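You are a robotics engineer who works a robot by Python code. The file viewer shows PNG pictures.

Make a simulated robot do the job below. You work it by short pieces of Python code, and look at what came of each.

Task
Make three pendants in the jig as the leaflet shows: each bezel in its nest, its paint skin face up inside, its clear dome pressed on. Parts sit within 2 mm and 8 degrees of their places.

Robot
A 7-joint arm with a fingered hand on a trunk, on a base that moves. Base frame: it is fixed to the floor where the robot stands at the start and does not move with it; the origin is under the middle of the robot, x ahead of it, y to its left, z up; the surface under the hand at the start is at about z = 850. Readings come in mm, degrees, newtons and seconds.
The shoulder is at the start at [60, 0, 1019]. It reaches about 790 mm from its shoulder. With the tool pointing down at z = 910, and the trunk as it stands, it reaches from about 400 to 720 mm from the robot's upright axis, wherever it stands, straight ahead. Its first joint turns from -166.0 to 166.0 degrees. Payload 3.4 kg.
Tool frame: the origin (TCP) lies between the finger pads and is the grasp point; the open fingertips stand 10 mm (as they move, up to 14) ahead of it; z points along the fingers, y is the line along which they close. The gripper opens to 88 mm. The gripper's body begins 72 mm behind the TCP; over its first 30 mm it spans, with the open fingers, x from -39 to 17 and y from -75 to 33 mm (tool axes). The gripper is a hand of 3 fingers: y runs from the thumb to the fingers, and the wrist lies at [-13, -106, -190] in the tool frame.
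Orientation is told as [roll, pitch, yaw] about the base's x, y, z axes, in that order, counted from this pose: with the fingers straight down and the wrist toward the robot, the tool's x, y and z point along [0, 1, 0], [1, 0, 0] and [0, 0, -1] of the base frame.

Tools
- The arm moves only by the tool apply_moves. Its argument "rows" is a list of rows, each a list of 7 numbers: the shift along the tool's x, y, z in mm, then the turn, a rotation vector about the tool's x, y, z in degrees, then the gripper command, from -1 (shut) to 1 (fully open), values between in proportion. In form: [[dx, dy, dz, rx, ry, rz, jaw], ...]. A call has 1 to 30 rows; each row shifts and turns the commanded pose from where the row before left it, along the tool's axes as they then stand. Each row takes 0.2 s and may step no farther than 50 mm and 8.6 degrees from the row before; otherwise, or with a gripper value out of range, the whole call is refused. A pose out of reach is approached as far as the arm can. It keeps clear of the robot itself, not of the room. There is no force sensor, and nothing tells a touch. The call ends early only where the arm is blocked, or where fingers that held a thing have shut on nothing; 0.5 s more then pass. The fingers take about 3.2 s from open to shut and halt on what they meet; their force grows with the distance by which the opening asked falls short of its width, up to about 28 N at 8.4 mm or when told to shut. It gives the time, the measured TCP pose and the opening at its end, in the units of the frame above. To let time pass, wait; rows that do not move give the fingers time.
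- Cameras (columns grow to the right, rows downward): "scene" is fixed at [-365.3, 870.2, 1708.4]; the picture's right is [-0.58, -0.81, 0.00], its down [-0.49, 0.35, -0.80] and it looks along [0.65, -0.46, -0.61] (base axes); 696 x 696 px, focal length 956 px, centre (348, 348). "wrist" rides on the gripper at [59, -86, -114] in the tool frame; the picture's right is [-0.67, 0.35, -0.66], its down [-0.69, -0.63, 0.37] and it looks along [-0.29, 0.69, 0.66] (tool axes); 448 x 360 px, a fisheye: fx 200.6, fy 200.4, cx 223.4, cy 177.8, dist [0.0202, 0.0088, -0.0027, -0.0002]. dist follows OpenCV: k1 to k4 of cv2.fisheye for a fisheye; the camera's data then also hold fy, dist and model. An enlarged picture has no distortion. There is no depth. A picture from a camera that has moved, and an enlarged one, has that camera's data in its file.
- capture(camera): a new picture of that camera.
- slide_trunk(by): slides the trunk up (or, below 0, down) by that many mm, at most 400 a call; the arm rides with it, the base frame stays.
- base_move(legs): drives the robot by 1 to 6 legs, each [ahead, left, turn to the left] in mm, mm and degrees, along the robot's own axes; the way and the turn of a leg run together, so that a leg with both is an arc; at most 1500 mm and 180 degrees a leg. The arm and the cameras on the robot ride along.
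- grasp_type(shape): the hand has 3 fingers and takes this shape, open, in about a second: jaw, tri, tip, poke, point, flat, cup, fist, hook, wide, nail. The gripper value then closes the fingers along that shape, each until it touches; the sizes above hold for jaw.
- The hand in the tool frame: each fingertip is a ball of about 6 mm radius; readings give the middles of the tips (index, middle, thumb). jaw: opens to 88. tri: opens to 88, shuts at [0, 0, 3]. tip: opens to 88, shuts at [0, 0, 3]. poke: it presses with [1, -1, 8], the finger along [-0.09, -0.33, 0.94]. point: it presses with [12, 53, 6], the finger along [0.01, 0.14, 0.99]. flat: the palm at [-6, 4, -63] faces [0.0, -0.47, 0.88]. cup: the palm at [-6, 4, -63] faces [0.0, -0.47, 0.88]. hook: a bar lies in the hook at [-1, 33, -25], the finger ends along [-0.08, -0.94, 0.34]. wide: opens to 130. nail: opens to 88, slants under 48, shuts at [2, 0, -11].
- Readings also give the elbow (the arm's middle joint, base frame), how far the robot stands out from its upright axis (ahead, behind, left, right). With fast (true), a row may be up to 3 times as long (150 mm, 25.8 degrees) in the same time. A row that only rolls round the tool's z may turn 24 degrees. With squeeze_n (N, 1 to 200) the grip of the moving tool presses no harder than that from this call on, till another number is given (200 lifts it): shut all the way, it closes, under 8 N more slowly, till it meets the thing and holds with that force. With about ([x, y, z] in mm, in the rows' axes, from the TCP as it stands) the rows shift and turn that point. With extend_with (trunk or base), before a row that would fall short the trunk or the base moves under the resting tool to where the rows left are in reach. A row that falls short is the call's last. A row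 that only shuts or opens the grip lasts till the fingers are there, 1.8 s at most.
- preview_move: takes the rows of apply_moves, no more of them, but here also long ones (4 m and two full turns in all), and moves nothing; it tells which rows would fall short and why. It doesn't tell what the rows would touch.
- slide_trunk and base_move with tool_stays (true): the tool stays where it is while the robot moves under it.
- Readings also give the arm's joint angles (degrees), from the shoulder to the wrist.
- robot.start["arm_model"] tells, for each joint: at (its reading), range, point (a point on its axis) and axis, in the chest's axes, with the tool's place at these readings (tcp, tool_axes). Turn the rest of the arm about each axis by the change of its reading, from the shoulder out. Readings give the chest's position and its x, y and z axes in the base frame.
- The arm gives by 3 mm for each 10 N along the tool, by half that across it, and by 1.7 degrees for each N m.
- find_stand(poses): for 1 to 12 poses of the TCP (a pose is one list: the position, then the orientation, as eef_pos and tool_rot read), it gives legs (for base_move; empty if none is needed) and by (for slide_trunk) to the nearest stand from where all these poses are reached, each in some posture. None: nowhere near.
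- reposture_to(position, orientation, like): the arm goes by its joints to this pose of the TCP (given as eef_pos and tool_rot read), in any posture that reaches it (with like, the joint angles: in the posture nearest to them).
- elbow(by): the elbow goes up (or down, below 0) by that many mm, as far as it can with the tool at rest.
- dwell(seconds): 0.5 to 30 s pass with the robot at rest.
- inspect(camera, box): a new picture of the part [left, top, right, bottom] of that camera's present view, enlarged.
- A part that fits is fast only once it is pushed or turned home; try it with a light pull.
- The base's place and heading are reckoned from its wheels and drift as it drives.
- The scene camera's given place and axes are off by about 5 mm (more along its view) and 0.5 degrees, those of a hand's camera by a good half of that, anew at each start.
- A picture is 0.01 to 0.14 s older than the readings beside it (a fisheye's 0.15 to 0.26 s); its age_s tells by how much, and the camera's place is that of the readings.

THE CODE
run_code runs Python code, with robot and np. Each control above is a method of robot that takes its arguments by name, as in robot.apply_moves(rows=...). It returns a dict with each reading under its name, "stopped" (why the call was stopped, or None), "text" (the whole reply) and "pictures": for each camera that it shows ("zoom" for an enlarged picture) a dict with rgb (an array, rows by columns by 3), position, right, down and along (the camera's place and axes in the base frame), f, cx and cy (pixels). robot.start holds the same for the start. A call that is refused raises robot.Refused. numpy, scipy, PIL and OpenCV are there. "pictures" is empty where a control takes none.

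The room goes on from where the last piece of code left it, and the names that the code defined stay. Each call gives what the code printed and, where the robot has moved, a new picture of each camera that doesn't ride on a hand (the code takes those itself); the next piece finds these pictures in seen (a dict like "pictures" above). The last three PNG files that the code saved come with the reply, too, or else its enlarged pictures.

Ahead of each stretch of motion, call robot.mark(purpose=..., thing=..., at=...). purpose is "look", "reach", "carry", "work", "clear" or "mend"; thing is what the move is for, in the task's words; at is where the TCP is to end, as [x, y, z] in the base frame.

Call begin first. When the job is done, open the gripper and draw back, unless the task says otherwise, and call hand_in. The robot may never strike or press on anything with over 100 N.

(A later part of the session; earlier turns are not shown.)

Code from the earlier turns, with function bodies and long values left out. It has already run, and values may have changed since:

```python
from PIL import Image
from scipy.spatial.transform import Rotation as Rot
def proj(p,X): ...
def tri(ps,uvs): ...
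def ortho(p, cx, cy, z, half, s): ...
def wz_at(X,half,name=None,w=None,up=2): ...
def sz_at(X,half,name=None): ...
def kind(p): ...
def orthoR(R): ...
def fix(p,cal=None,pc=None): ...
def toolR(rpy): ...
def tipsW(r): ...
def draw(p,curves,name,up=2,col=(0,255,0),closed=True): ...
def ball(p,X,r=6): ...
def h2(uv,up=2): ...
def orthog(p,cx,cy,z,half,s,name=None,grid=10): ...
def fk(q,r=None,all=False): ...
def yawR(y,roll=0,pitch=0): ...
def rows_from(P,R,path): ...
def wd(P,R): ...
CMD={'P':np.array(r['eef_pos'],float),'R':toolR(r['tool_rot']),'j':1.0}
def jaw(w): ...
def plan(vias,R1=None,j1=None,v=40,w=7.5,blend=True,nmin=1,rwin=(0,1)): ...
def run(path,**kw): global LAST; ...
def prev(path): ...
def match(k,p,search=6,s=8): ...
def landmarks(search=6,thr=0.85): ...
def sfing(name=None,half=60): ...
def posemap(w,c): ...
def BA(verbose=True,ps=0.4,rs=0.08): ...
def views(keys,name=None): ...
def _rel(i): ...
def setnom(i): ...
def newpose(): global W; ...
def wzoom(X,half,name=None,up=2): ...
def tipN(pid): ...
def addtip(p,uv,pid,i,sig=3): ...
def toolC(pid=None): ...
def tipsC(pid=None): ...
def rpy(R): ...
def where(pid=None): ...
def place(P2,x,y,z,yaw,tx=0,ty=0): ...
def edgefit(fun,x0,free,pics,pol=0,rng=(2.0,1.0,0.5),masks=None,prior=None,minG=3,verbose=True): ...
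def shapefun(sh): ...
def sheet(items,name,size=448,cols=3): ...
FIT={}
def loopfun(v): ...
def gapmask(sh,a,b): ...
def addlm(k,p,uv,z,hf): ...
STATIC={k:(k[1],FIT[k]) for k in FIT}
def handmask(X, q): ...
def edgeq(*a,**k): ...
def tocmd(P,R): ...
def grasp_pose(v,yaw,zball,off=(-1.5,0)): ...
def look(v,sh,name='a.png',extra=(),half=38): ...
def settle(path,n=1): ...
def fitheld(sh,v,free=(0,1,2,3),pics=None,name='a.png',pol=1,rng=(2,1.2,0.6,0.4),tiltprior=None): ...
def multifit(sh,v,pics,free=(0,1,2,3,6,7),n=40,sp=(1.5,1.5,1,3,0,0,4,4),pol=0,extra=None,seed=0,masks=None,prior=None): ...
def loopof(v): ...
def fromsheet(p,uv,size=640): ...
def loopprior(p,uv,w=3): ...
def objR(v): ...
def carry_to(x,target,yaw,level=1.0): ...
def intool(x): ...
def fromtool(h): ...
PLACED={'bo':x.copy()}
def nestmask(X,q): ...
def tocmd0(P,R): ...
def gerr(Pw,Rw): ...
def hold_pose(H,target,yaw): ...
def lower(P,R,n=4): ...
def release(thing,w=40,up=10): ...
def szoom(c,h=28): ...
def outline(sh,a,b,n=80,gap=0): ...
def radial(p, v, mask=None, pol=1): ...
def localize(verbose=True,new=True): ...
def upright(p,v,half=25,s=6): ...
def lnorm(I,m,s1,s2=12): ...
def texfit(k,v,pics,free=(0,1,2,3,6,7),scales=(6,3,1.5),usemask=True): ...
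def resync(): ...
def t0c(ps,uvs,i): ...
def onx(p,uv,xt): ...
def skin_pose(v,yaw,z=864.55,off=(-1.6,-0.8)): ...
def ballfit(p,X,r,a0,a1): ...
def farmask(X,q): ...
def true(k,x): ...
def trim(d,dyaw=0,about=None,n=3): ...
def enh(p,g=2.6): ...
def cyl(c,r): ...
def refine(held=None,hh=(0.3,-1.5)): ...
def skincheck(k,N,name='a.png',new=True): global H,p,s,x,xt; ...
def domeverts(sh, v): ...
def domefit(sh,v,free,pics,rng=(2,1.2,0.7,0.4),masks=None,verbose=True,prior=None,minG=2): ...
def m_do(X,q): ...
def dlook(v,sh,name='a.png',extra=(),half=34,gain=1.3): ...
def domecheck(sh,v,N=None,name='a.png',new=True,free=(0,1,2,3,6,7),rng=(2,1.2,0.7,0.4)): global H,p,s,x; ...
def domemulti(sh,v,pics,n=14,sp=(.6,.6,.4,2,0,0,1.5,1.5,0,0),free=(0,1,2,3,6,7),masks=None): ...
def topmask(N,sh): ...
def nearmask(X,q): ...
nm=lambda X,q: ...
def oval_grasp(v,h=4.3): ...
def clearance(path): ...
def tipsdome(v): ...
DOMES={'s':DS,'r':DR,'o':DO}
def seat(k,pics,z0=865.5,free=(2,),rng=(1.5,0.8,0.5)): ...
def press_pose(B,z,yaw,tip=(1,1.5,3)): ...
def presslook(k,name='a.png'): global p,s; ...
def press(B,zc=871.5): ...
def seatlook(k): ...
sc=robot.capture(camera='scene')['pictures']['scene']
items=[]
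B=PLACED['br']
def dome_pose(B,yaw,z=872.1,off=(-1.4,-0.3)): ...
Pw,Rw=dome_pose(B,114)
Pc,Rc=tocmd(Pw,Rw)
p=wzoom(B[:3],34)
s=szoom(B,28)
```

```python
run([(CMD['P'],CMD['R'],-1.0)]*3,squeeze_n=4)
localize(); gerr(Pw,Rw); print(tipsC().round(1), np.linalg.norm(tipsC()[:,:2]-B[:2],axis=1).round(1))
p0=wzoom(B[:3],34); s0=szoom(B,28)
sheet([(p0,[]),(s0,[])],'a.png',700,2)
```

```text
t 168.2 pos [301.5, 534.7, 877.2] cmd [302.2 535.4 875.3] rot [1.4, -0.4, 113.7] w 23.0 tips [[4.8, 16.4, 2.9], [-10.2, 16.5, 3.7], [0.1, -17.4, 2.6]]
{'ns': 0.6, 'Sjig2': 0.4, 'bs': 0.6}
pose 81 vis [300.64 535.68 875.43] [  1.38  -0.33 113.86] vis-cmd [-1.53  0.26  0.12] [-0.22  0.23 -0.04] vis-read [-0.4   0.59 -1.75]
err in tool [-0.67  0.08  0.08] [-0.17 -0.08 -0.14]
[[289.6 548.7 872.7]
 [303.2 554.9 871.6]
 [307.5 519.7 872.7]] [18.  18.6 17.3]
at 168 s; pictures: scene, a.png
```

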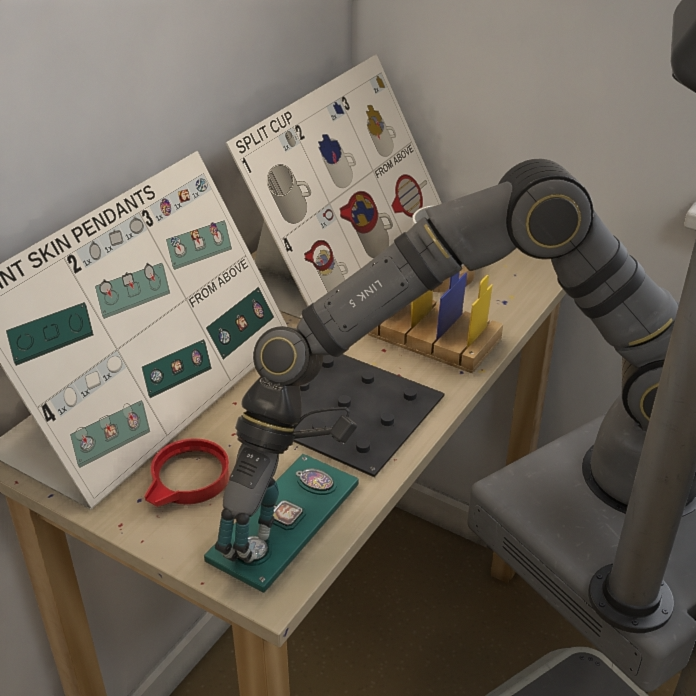

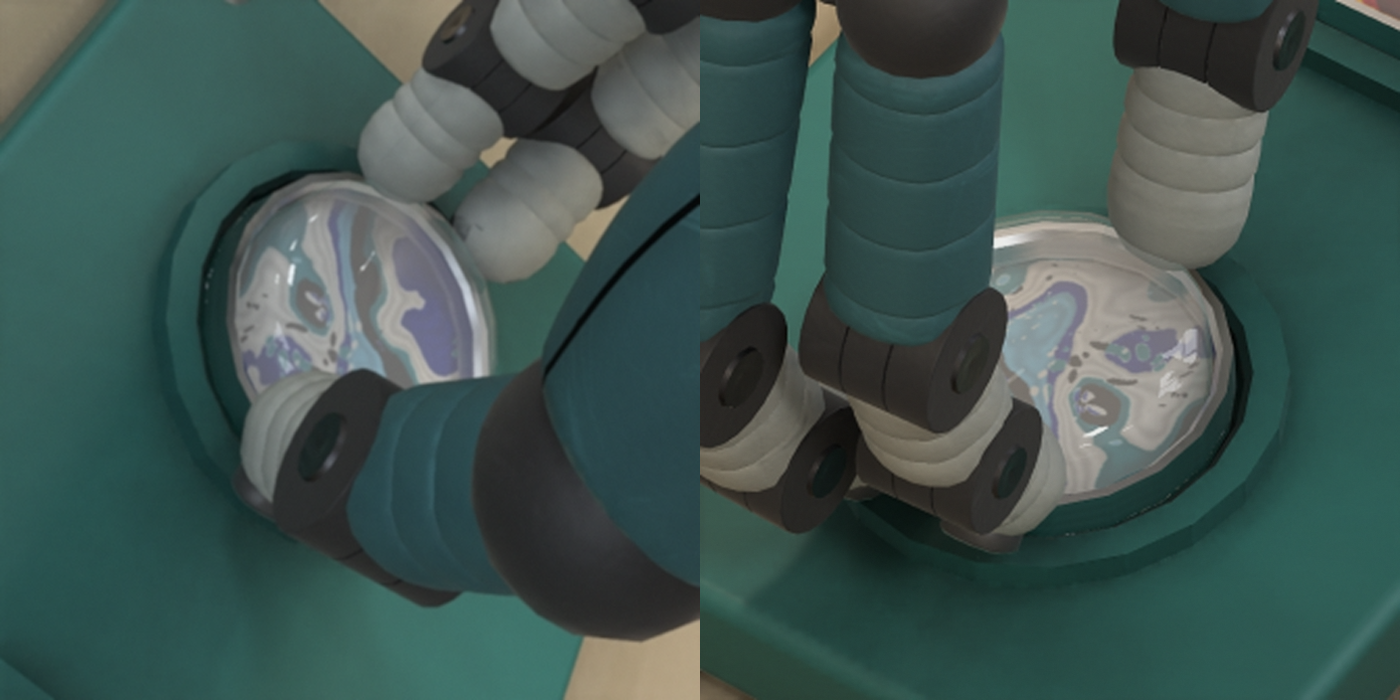

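```python
G=CMD['P'].copy()
robot.mark(purpose='work',thing='round clear dome',at=(G+[0,0,2.4]).round(1).tolist())
run([(G+[0,0,1.2],CMD['R'],-1.0)]+[(G+[0,0,2.4],CMD['R'],-1.0)]*3)
localize(); print(tipsC().round(1), np.linalg.norm(tipsC()[:,:2]-B[:2],axis=1).round(1))
p1=wzoom(B[:3],34); s1=szoom(B,28)
c=[shapefun('r')(B)]
sheet([(p0,c),(s0,c),(p1,c),(s1,c)],'a.png',700,2)
```

```text
t 169.1 pos [301.9, 536.0, 878.6] cmd [302.2 535.4 877.7] rot [1.3, -0.2, 113.7] w 21.4 tips [[5.1, 13.5, 3.1], [-9.7, 15.5, 2.8], [0.1, -16.9, 1.8]]
{'ns': 0.6, 'Sjig2': 0.2, 'bs': 0.6}
pose 82 vis [300.17 536.4  876.99] [  1.34  -0.23 113.85] vis-cmd [-2.    0.98 -0.72] [-0.29  0.16 -0.04] vis-read [-1.11  0.09 -1.29]
[[290.  546.7 874.1]
 [302.7 554.5 874. ]
 [306.9 520.9 875.1]] [16.3 18.2 16. ]
at 169 s; pictures: scene, a.png
```

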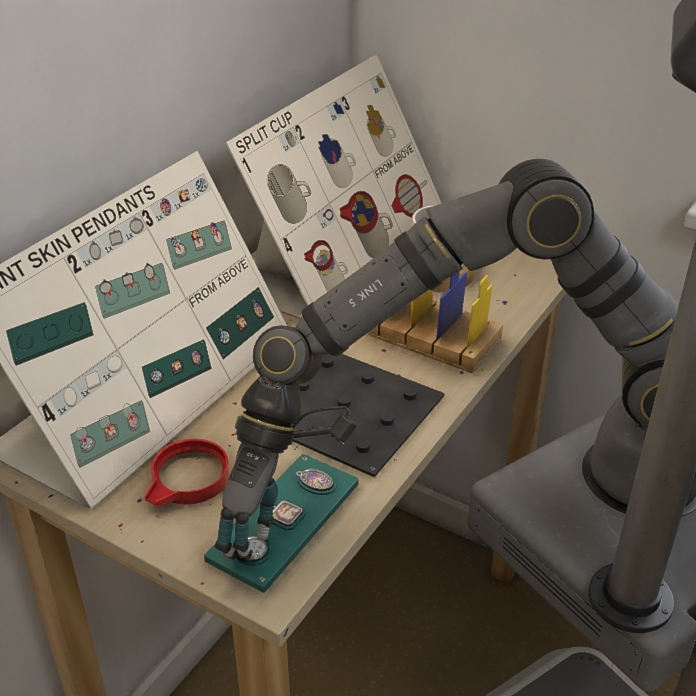

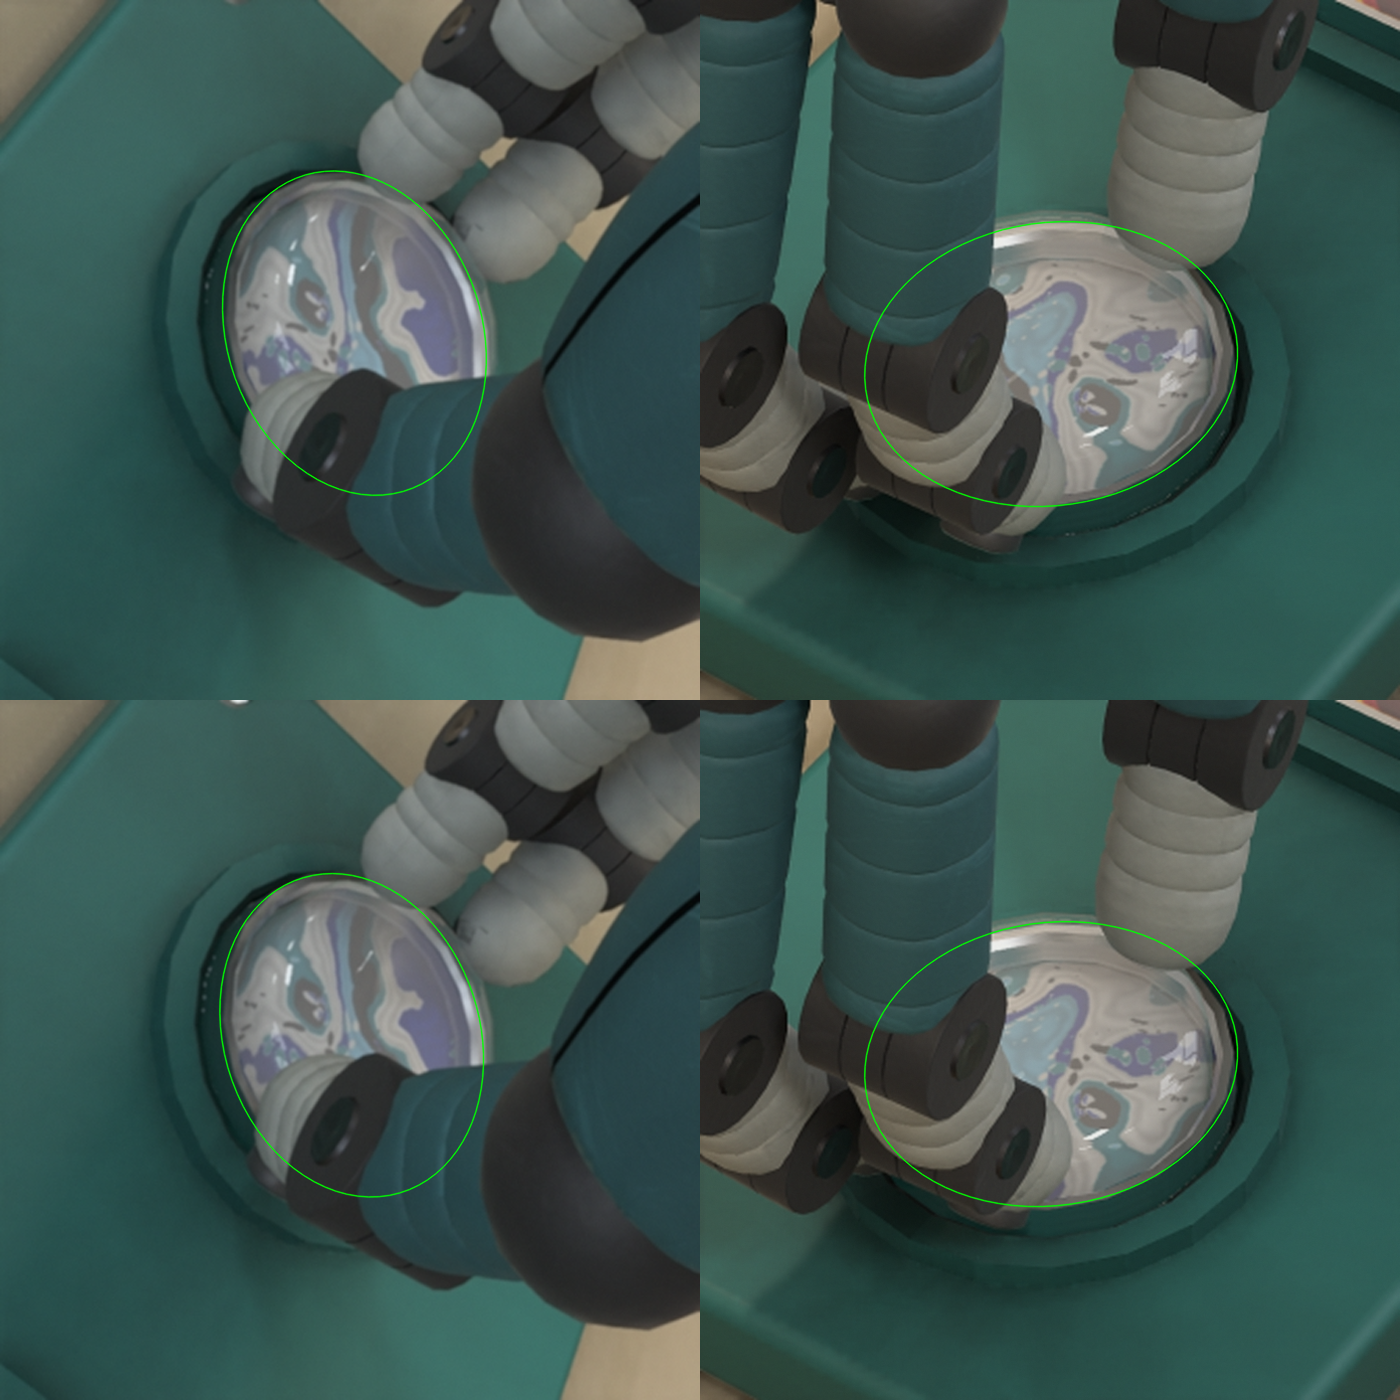

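```python
Pw,Rw=dome_pose(FIT['nr'],114,z=870.8,off=(-1.8,0.5))
robot.mark(purpose='reach',thing='round clear dome',at=Pw.round(1).tolist())
Pc=Pw-np.array([-1.55,0.45,0.0]); R=CMD['R']; print(Pc,G)
run([(CMD['P'],R,jaw(34))]+[(Pc,R,jaw(34))]*3)
localize(); gerr(Pw,Rw); print(tipsC().round(1), np.linalg.norm(tipsC()[:,:2]-B[:2],axis=1).round(1))
p0=wzoom(B[:3],34); s0=szoom(B,28)
sheet([(p0,c),(s0,c)],'a.png',700,2)
```

```text
[302.79880779 534.69085107 874.0355283 ] [302.17015258 535.41923537 875.31224121]
t 170.9 pos [302.2, 535.9, 874.3] cmd [302.8 534.7 874. ] rot [1.3, -0.5, 113.8] w 35.0 tips [[4.2, 22.7, 2.8], [-10.4, 21.1, 2.9], [-0.2, -23.8, 1.3]]
{'ns': 0.7, 'Sjig2': 0.3, 'bs': 0.5}
pose 83 vis [300.95 536.14 873.94] [  1.27  -0.39 113.85] vis-cmd [-1.84  1.45 -0.09] [-0.11  0.16 -0.04] vis-read [-0.5   0.03 -0.42]
err in tool [ 0.14 -1.03 -0.09] [-0.1   0.03 -0.14]
[[287.9 555.2 871.4]
 [301.9 559.6 871. ]
 [310.7 514.5 872.5]] [23.9 23.3 23.3]
at 171 s; pictures: scene, a.png
```

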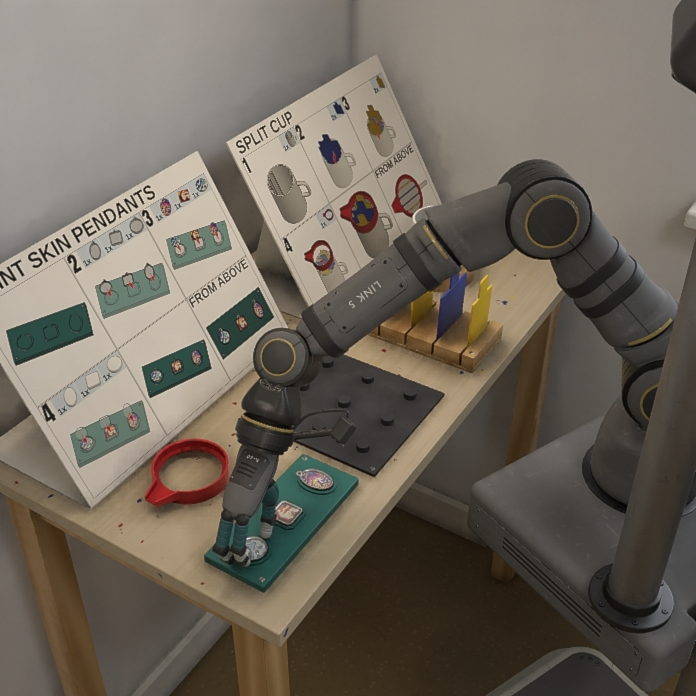

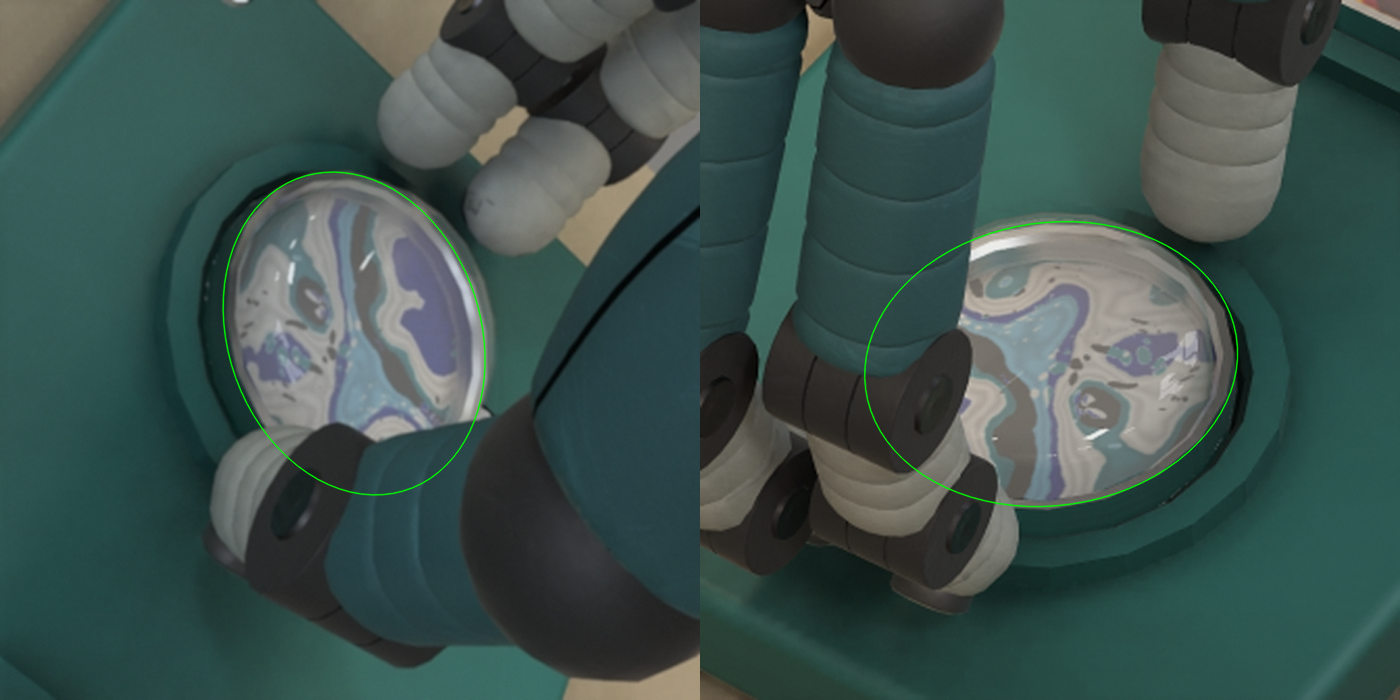

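```python
G=CMD['P']+np.array([0.45,-1.0,-0.3]); R=CMD['R']
run([(G,R,jaw(34))]+[(G,R,-1.0)]*3,squeeze_n=4)
localize(); gerr(Pw,Rw); print(tipsC().round(1), np.linalg.norm(tipsC()[:,:2]-B[:2],axis=1).round(1))
p0=wzoom(B[:3],34); s0=szoom(B,28)
robot.mark(purpose='work',thing='round clear dome',at=(G+[0,0,2.4]).round(1).tolist())
run([(G+[0,0,1.2],CMD['R'],-1.0)]+[(G+[0,0,2.4],CMD['R'],-1.0)]*3)
localize(); print(tipsC().round(1), np.linalg.norm(tipsC()[:,:2]-B[:2],axis=1).round(1))
p1=wzoom(B[:3],34); s1=szoom(B,28)
sheet([(p0,c),(s0,c),(p1,c),(s1,c)],'a.png',700,2)
```

```text
t 172.7 pos [303.0, 534.0, 874.6] cmd [303.2 533.7 873.7] rot [1.3, -0.5, 113.8] w 28.0 tips [[5.1, 19.8, 2.6], [-10.4, 21.1, 2.9], [0.0, -19.2, 1.6]]
{'ns': 0.5, 'Sjig2': 0.2, 'bs': 0.5}
pose 84 vis [301.28 535.11 873.45] [  1.31  -0.43 113.88] vis-cmd [-1.97  1.42 -0.29] [-0.1   0.21 -0.01] vis-read [-0.8   1.06 -1.09]
err in tool [ 0.03  0.04 -0.59] [-0.07 -0.01 -0.11]
[[288.5 551.1 871.1]
 [302.2 558.6 870.5]
 [309.  517.6 871.7]] [20.4 22.3 19.8]
t 173.7 pos [302.1, 534.1, 876.5] cmd [303.2 533.7 876.1] rot [1.3, -0.5, 113.8] w 28.5 tips [[5.1, 18.1, 3.5], [-9.2, 19.7, 3.5], [0.0, -19.2, 1.6]]
{'ns': 0.3, 'Sjig2': 0.4, 'bs': 0.3}
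pose 85 vis [301.04 534.01 874.95] [  1.32  -0.37 113.85] vis-cmd [-2.21  0.32 -1.19] [-0.15  0.2  -0.04] vis-read [-0.86 -0.3  -2.3 ]
[[289.  548.5 871.7]
 [301.4 555.7 871.4]
 [308.8 516.4 873.2]] [18.2 19.5 20.8]
at 174 s; pictures: scene, a.png
```

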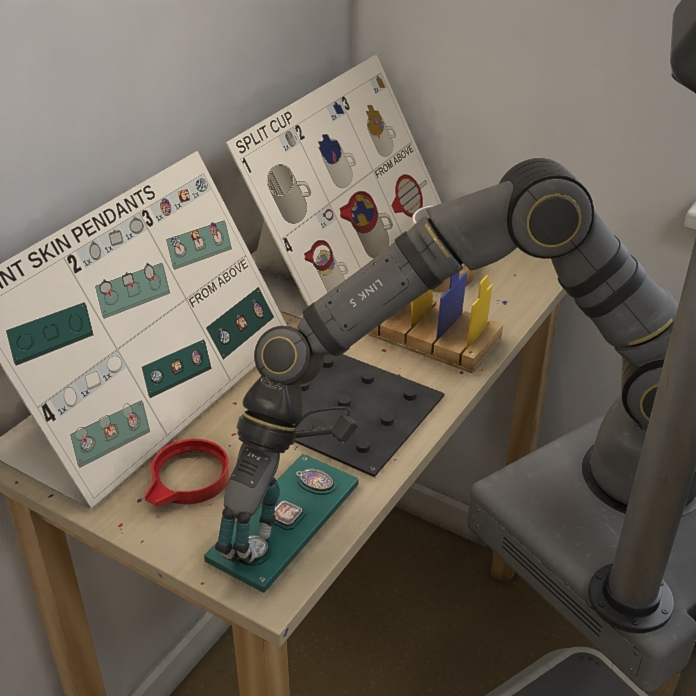

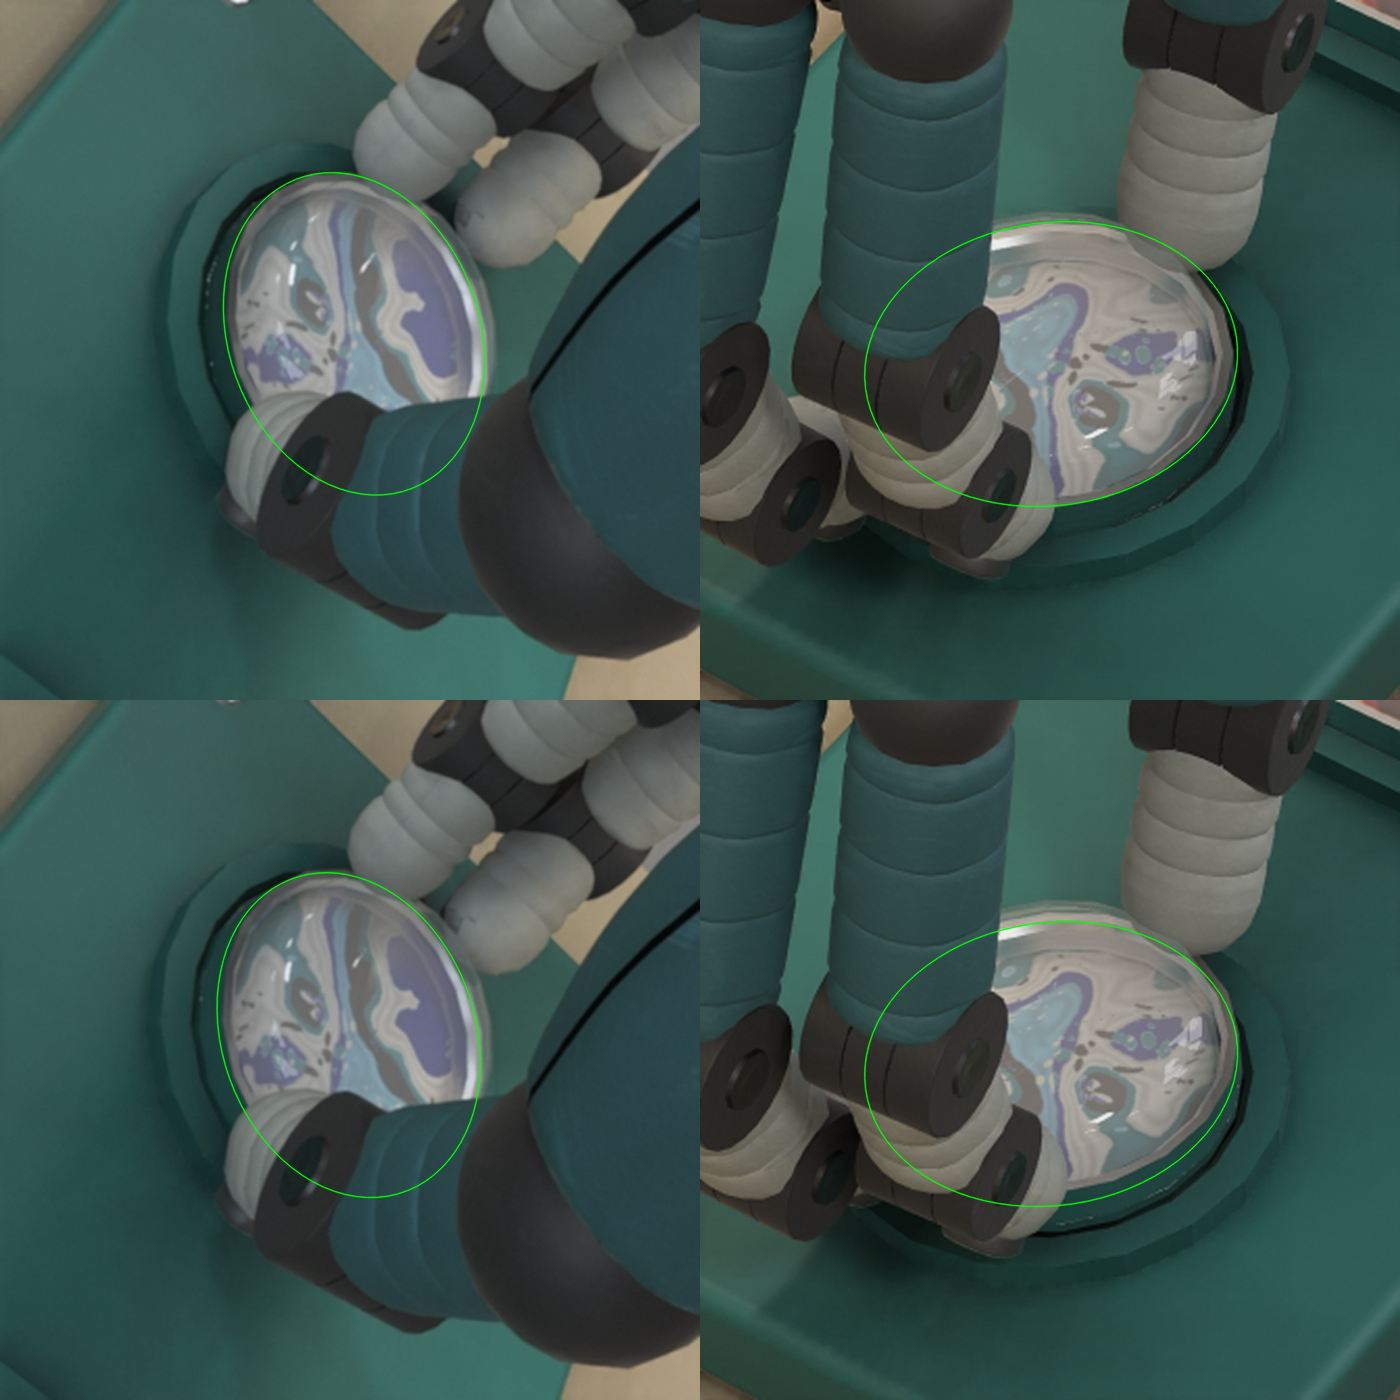

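```python
def setback(thing):
    robot.mark(purpose='carry',thing=thing,at=G.round(1).tolist())
    run([(G+[0,0,1.0],CMD['R'],-1.0),(G,CMD['R'],-1.0),(G,CMD['R'],-1.0)])
def hop(thing,nxt,Pc,w=35):
    R=CMD['R']
    robot.mark(purpose='clear',thing=thing,at=(G+[0,0,6]).round(1).tolist())
    run([(G,R,jaw(w)),(G+[0,0,2],R,jaw(w)),(G+[0,0,6],R,jaw(w))])
    robot.mark(purpose='reach',thing=nxt,at=Pc.round(1).tolist())
    run(settle(plan([G+[0,0,15],Pc+[0,0,15],Pc+[0,0,4]],R,jaw(w),v=22),3))
setback('round pendant')
B=PLACED['bs']; Pw,Rw=dome_pose(FIT['ns'],113.5,z=870.5,off=(-1.6,0.2))
hop('round clear dome','square clear dome',Pw-np.array([-1.8,1.3,-0.2]))
localize(); gerr(Pw,Rw); print(tipsC().round(1))
c=[shapefun('s')(B)]
p0=wzoom(B[:3],34); s0=szoom(B,28)
sr,v=seatlook('r'); print(PLACED['br'])
sheet([(p0,c),(s0,c),(sr,[shapefun('r')(PLACED['br'])]+domeverts('r',v)[1:2])],'a.png',650,3)
```

```text
t 174.4 pos [302.2, 534.0, 874.7] cmd [303.2 533.7 873.7] rot [1.3, -0.5, 113.8] w 28.6 tips [[5.1, 18.1, 3.5], [-9.2, 19.7, 3.5], [0.0, -19.2, 1.6]]
t 176.3 pos [303.5, 535.4, 878.9] cmd [303.2 533.7 879.7] rot [1.3, -0.5, 113.8] w 35.1 tips [[5.1, 23.4, 2.7], [-8.7, 23.2, 1.4], [-0.3, -22.9, 1.1]]
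t 178.2 pos [327.0, 475.1, 878.8] cmd [328.5 474.2 877.9] rot [1.3, -0.5, 113.8] w 35.0 tips [[5.8, 22.7, 2.5], [-8.4, 24.8, 3.3], [-0.5, -24.3, 2.4]]
{'Lblue2': 1.0, 'Ly2': 0.4, 'no': 0.4, 'Smat2': 0.6, 'Sjig1': 0.2, 'Sjig2': 1.0, 'bo': 0.6}
pose 86 vis [326.18 475.69 878.38] [  1.41  -0.42 113.95] vis-cmd [-2.34  1.53  0.44] [-0.14  0.3   0.06] vis-read [-0.47 -0.48 -0.82]
err in tool [-0.51 -0.47  4.63] [-0.09 -0.11  0.46]
[[311.6 494.1 876.2]
 [323.7 501.8 875.1]
 [336.4 453.7 875.8]]
[302.94 536.53 866.6   25.5   16.95  17.     0.09   0.08] med 0.049 n [50]
[302.94360859 536.52932036 866.6         25.5         16.94678497
  17.           0.0877954    0.08210107]
at 178 s; pictures: scene, a.png
```

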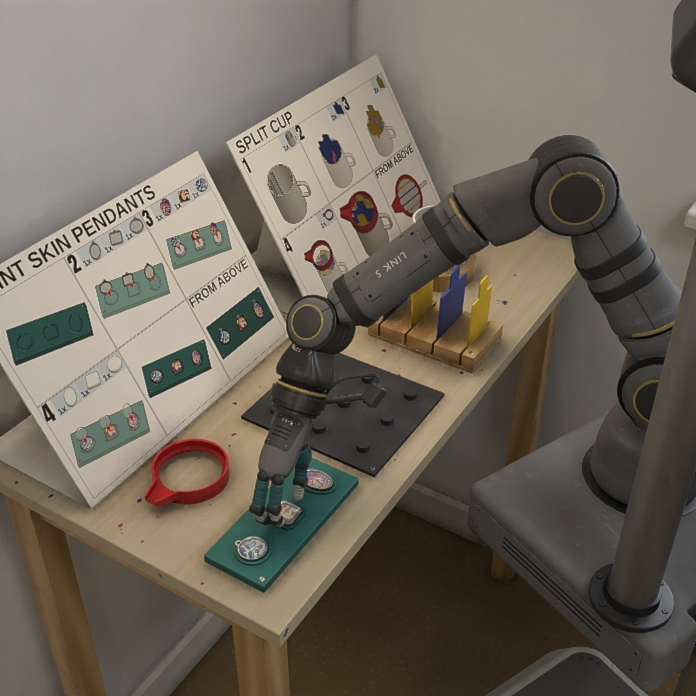

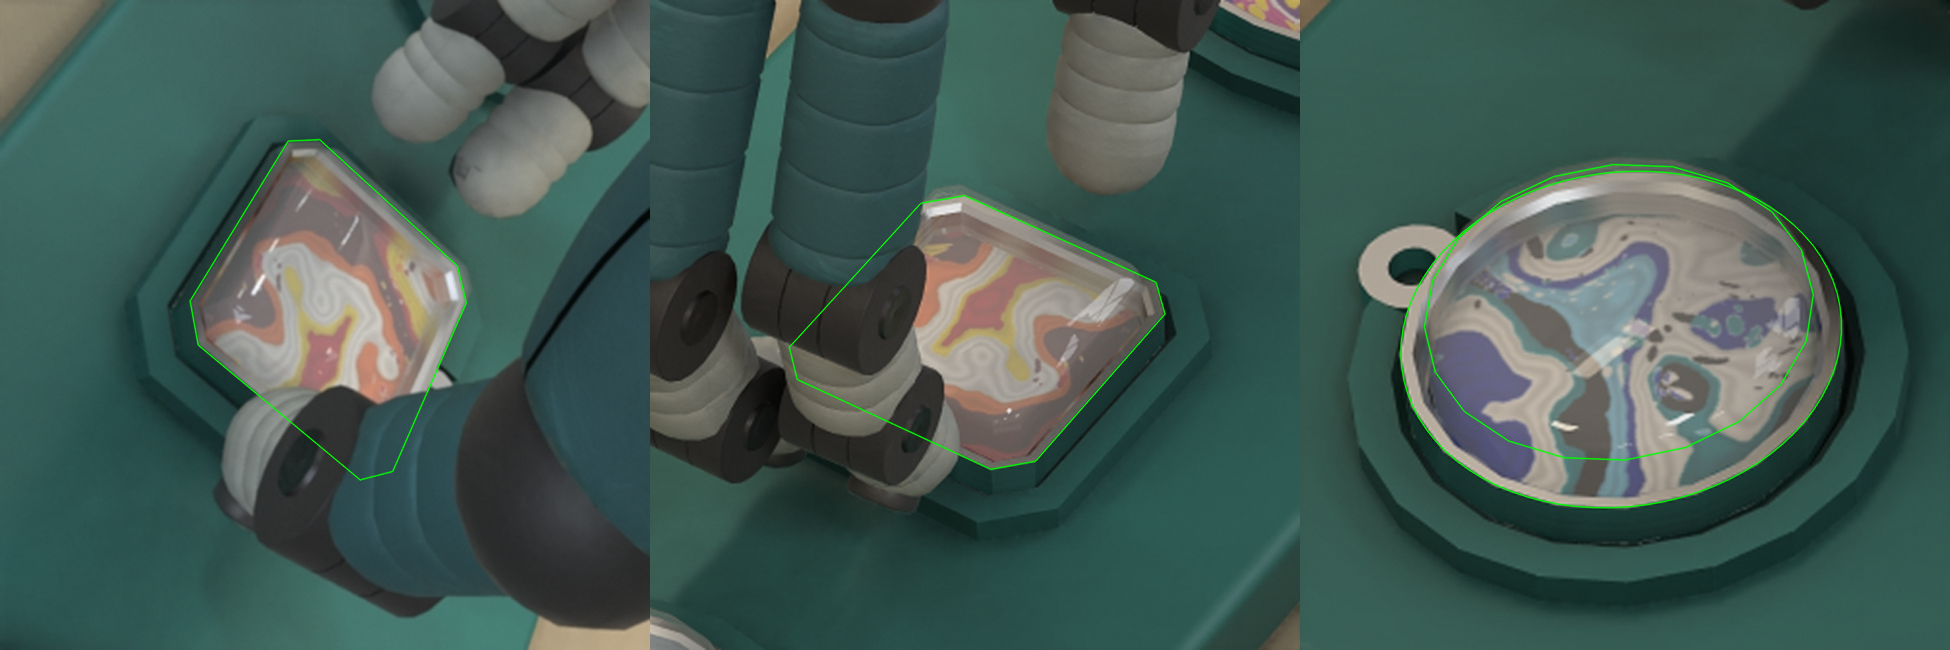

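```python
def pinchpull(k,thing):
    global G,p0,s0,p1,s1
    G,R=tocmd(Pw,Rw)
    run(lower(G,R,2)+[(G,R,-1.0)]*3,squeeze_n=4)
    localize(); gerr(Pw,Rw); print(tipsC().round(1))
    p0=wzoom(B[:3],34); s0=szoom(B,28)
    robot.mark(purpose='work',thing=thing,at=(G+[0,0,2.4]).round(1).tolist())
    run([(G+[0,0,1.2],R,-1.0)]+[(G+[0,0,2.4],R,-1.0)]*3)
    localize(); print(tipsC().round(1))
    p1=wzoom(B[:3],34); s1=szoom(B,28)
    sheet([(p0,c),(s0,c),(p1,c),(s1,c)],'a.png',700,2)
STATIC.pop('bs',None)
Pw,Rw=dome_pose(FIT['ns'],113.5,z=870.45,off=(-1.6,0.0))
pinchpull('s','square clear dome')
```

```text
t 180.3 pos [329.4, 477.0, 874.0] cmd [329.  474.1 873.2] rot [0.8, -0.7, 113.4] w 27.0 tips [[4.7, 18.3, 3.2], [-8.9, 20.4, 2.5], [0.1, -17.7, 2.3]]
{'Lblue2': 0.8, 'Ly2': 0.5, 'no': 0.6, 'Smat2': 0.8, 'Sjig1': 0.4, 'Sjig2': 1.0, 'bo': 0.7}
pose 87 vis [328.61 476.5  873.28] [  0.93  -0.63 113.5 ] vis-cmd [-0.38  2.39  0.04] [0.13 0.01 0.07] vis-read [-0.96 -0.4  -1.2 ]
err in tool [ 2.15  0.   -0.37] [0.13 0.37 0.01]
[[316.9 491.4 870.4]
 [328.6 498.8 870.9]
 [335.5 460.2 870.8]]
t 181.4 pos [328.7, 475.7, 876.9] cmd [329.  474.1 875.6] rot [0.9, -0.6, 113.3] w 23.6 tips [[4.5, 16.1, 2.8], [-8.6, 15.6, 3.2], [-0.3, -15.1, 2.3]]
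{'Lblue2': 1.0, 'Ly2': 0.4, 'no': 0.6, 'Smat2': 0.9, 'Sjig1': 0.6, 'Sjig2': 1.0, 'bo': 0.5}
pose 88 vis [328.3  475.75 876.01] [  0.99  -0.55 113.46] vis-cmd [-0.68  1.65  0.37] [0.03 0.03 0.03] vis-read [ 0.16 -0.21 -0.94]
[[317.7 488.7 873.4]
 [329.9 493.5 872.8]
 [334.5 462.  873.6]]
at 181 s; pictures: scene, a.png
```

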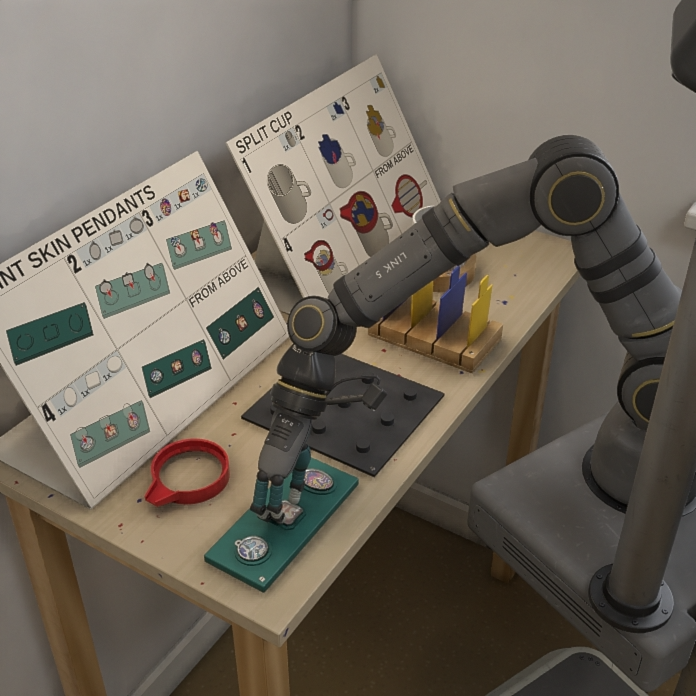

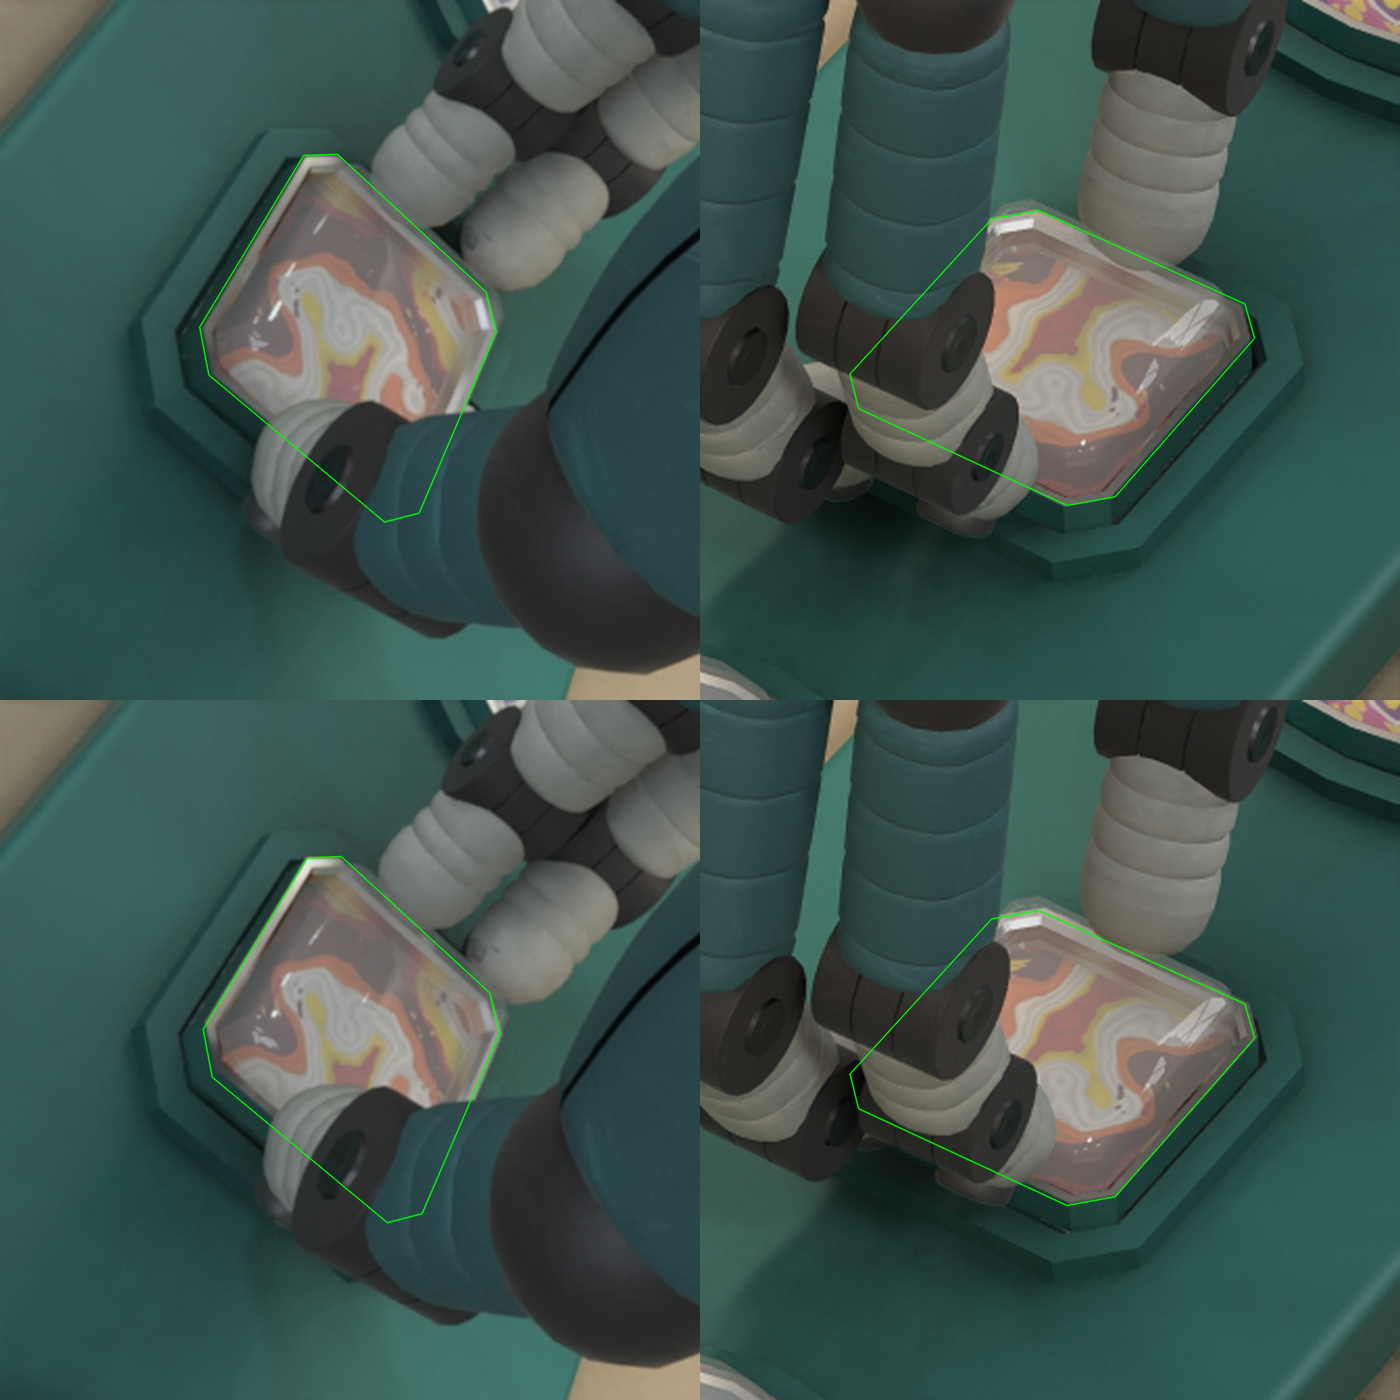

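```python
import cv2
def shift(a,b,box):
    sc=a['rgb'].shape[0]/700
    x0,y0,x1,y1=[int(v*sc) for v in box]
    A=cv2.cvtColor(a['rgb'],cv2.COLOR_RGB2GRAY).astype(np.float32); Bm=cv2.cvtColor(b['rgb'],cv2.COLOR_RGB2GRAY).astype(np.float32)
    hp=lambda I: cv2.GaussianBlur(I,(0,0),1)-cv2.GaussianBlur(I,(0,0),5)
    A,Bm=hp(A),hp(Bm); m=int(28*sc)
    r=cv2.matchTemplate(Bm[y0-m:y1+m,x0-m:x1+m],A[y0:y1,x0:x1],cv2.TM_CCOEFF_NORMED); _,mx,_,(i,j)=cv2.minMaxLoc(r)
    q=lambda u,v,w:0.5*(u-w)/(u-2*v+w)
    try: di,dj=q(*r[j,i-1:i+2]),q(*r[j-1:j+2,i])
    except Exception: di=dj=0
    return round(float((i+di-m)/sc),2),round(float((j+dj-m)/sc),2),round(mx,2)
for n,b in dict(skin=(350,350,440,425),domehl=(465,295,525,345),domespot=(372,432,396,452),bezel=(350,485,430,512),bezelR=(535,300,560,345),bezelT=(295,215,340,240),nest=(340,550,450,590)).items(): print(n,shift(s0,s1,b))
ims=[cv2.resize(s['rgb'],(1400,1400),interpolation=cv2.INTER_CUBIC)[340:1200,500:1260] for s in (s0,s1)]
Image.fromarray(np.hstack(ims)).save('a.png')
```

```text
skin (5.93, -2.35, 0.97)
domehl (7.01, -2.15, 0.98)
domespot (6.39, -2.74, 0.97)
bezel (5.94, -2.71, 0.95)
bezelR (6.58, -1.52, 0.8)
bezelT (7.94, -2.85, 0.98)
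nest (0.03, -0.0, 0.99)
at 181 s; pictures: a.png
```

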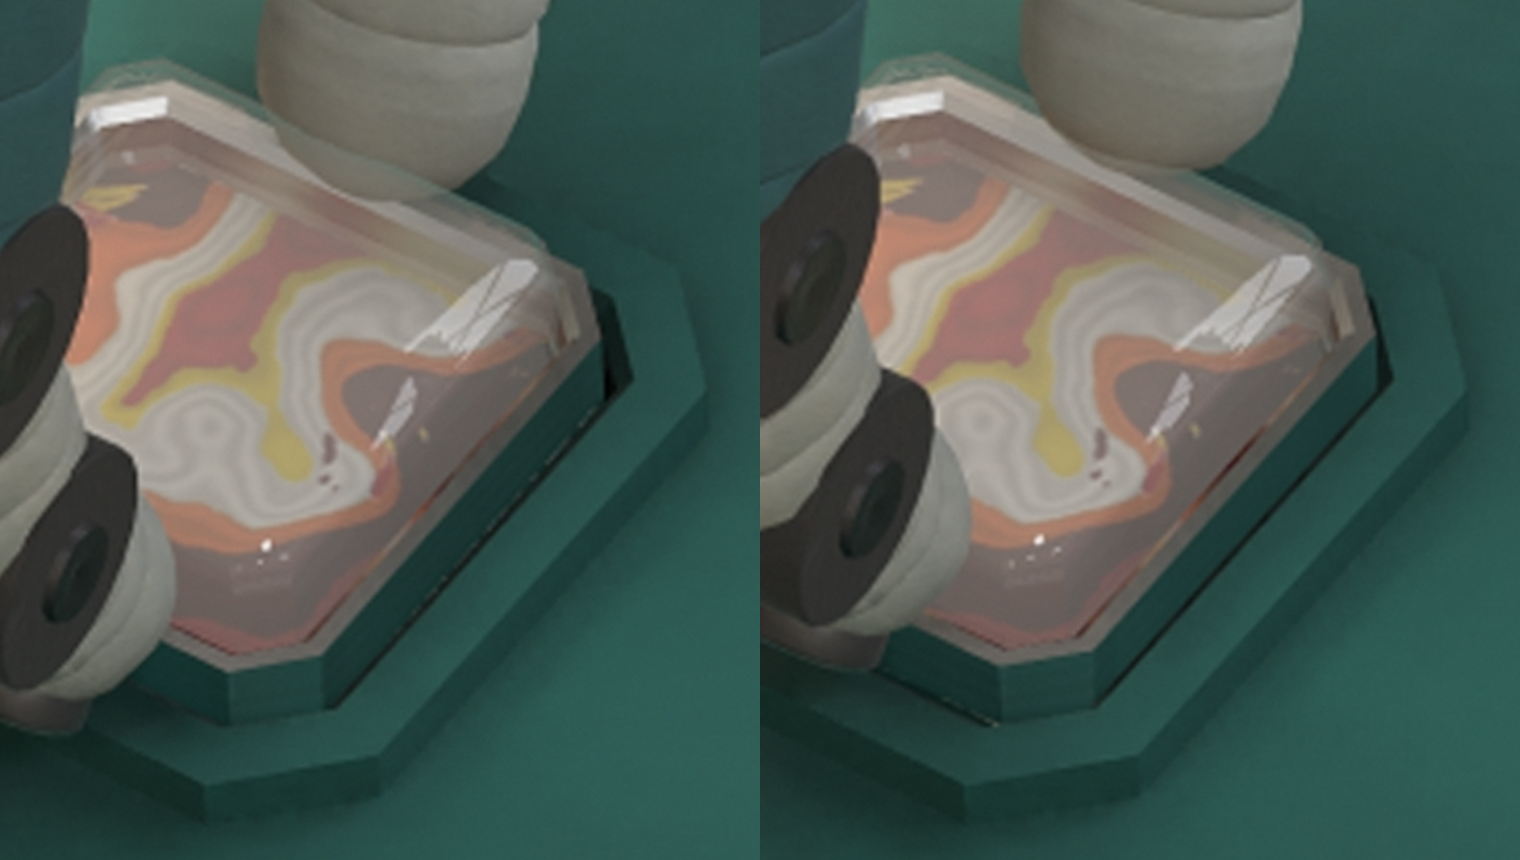

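```python
G=CMD['P'].copy()
B=PLACED['bo']; Pw,Rw=dome_pose(FIT['no'],113.4,z=870.5,off=(-1.6,0.3))
hop('square clear dome','oval clear dome',Pw-np.array([-2.0,1.7,0.2]),w=34)
ss,v=seatlook('s')
localize(); gerr(Pw,Rw); print(tipsC().round(1))
c=[shapefun('o')(B)]
p0=wzoom(B[:3],34); s0=szoom(B,28)
sheet([(p0,c),(s0,c),(ss,[shapefun('s')(PLACED['bs'])]+domeverts('s',v)[1:2])],'a.png',650,3)
```

```text
t 183.3 pos [329.5, 473.5, 882.9] cmd [329.  474.1 881.6] rot [0.9, -0.6, 113.3] w 32.9 tips [[5.0, 23.1, 3.4], [-9.1, 23.0, 3.9], [0.0, -23.9, 3.4]]
t 185.2 pos [354.4, 412.9, 877.4] cmd [354.2 413.6 877.5] rot [0.9, -0.6, 113.3] w 32.7 tips [[5.0, 23.1, 3.4], [-9.1, 23.0, 3.9], [0.0, -23.9, 3.4]]
[327.72 475.87 866.6   23.43  15.11   3.25   0.22   0.36] med 0.023 n [52]
{'Lred3': 0.6, 'Lblue2': 0.5, 'Lred5': 0.9, 'Ly2': 0.6, 'Sjig1': 0.6, 'Sjig2': 0.7, 'br': 0.2}
pose 89 vis [353.   413.22 877.13] [  0.96  -0.59 113.43] vis-cmd [-1.22 -0.37 -0.4 ] [ 0.08  0.02 -0.01] vis-read [-1.35 -0.12 -0.65]
err in tool [-0.16  2.18  3.42] [0.09 0.34 0.03]
[[339.2 432.4 874.1]
 [352.1 438.  873.3]
 [362.4 391.3 873.5]]
at 185 s; pictures: scene, a.png
```

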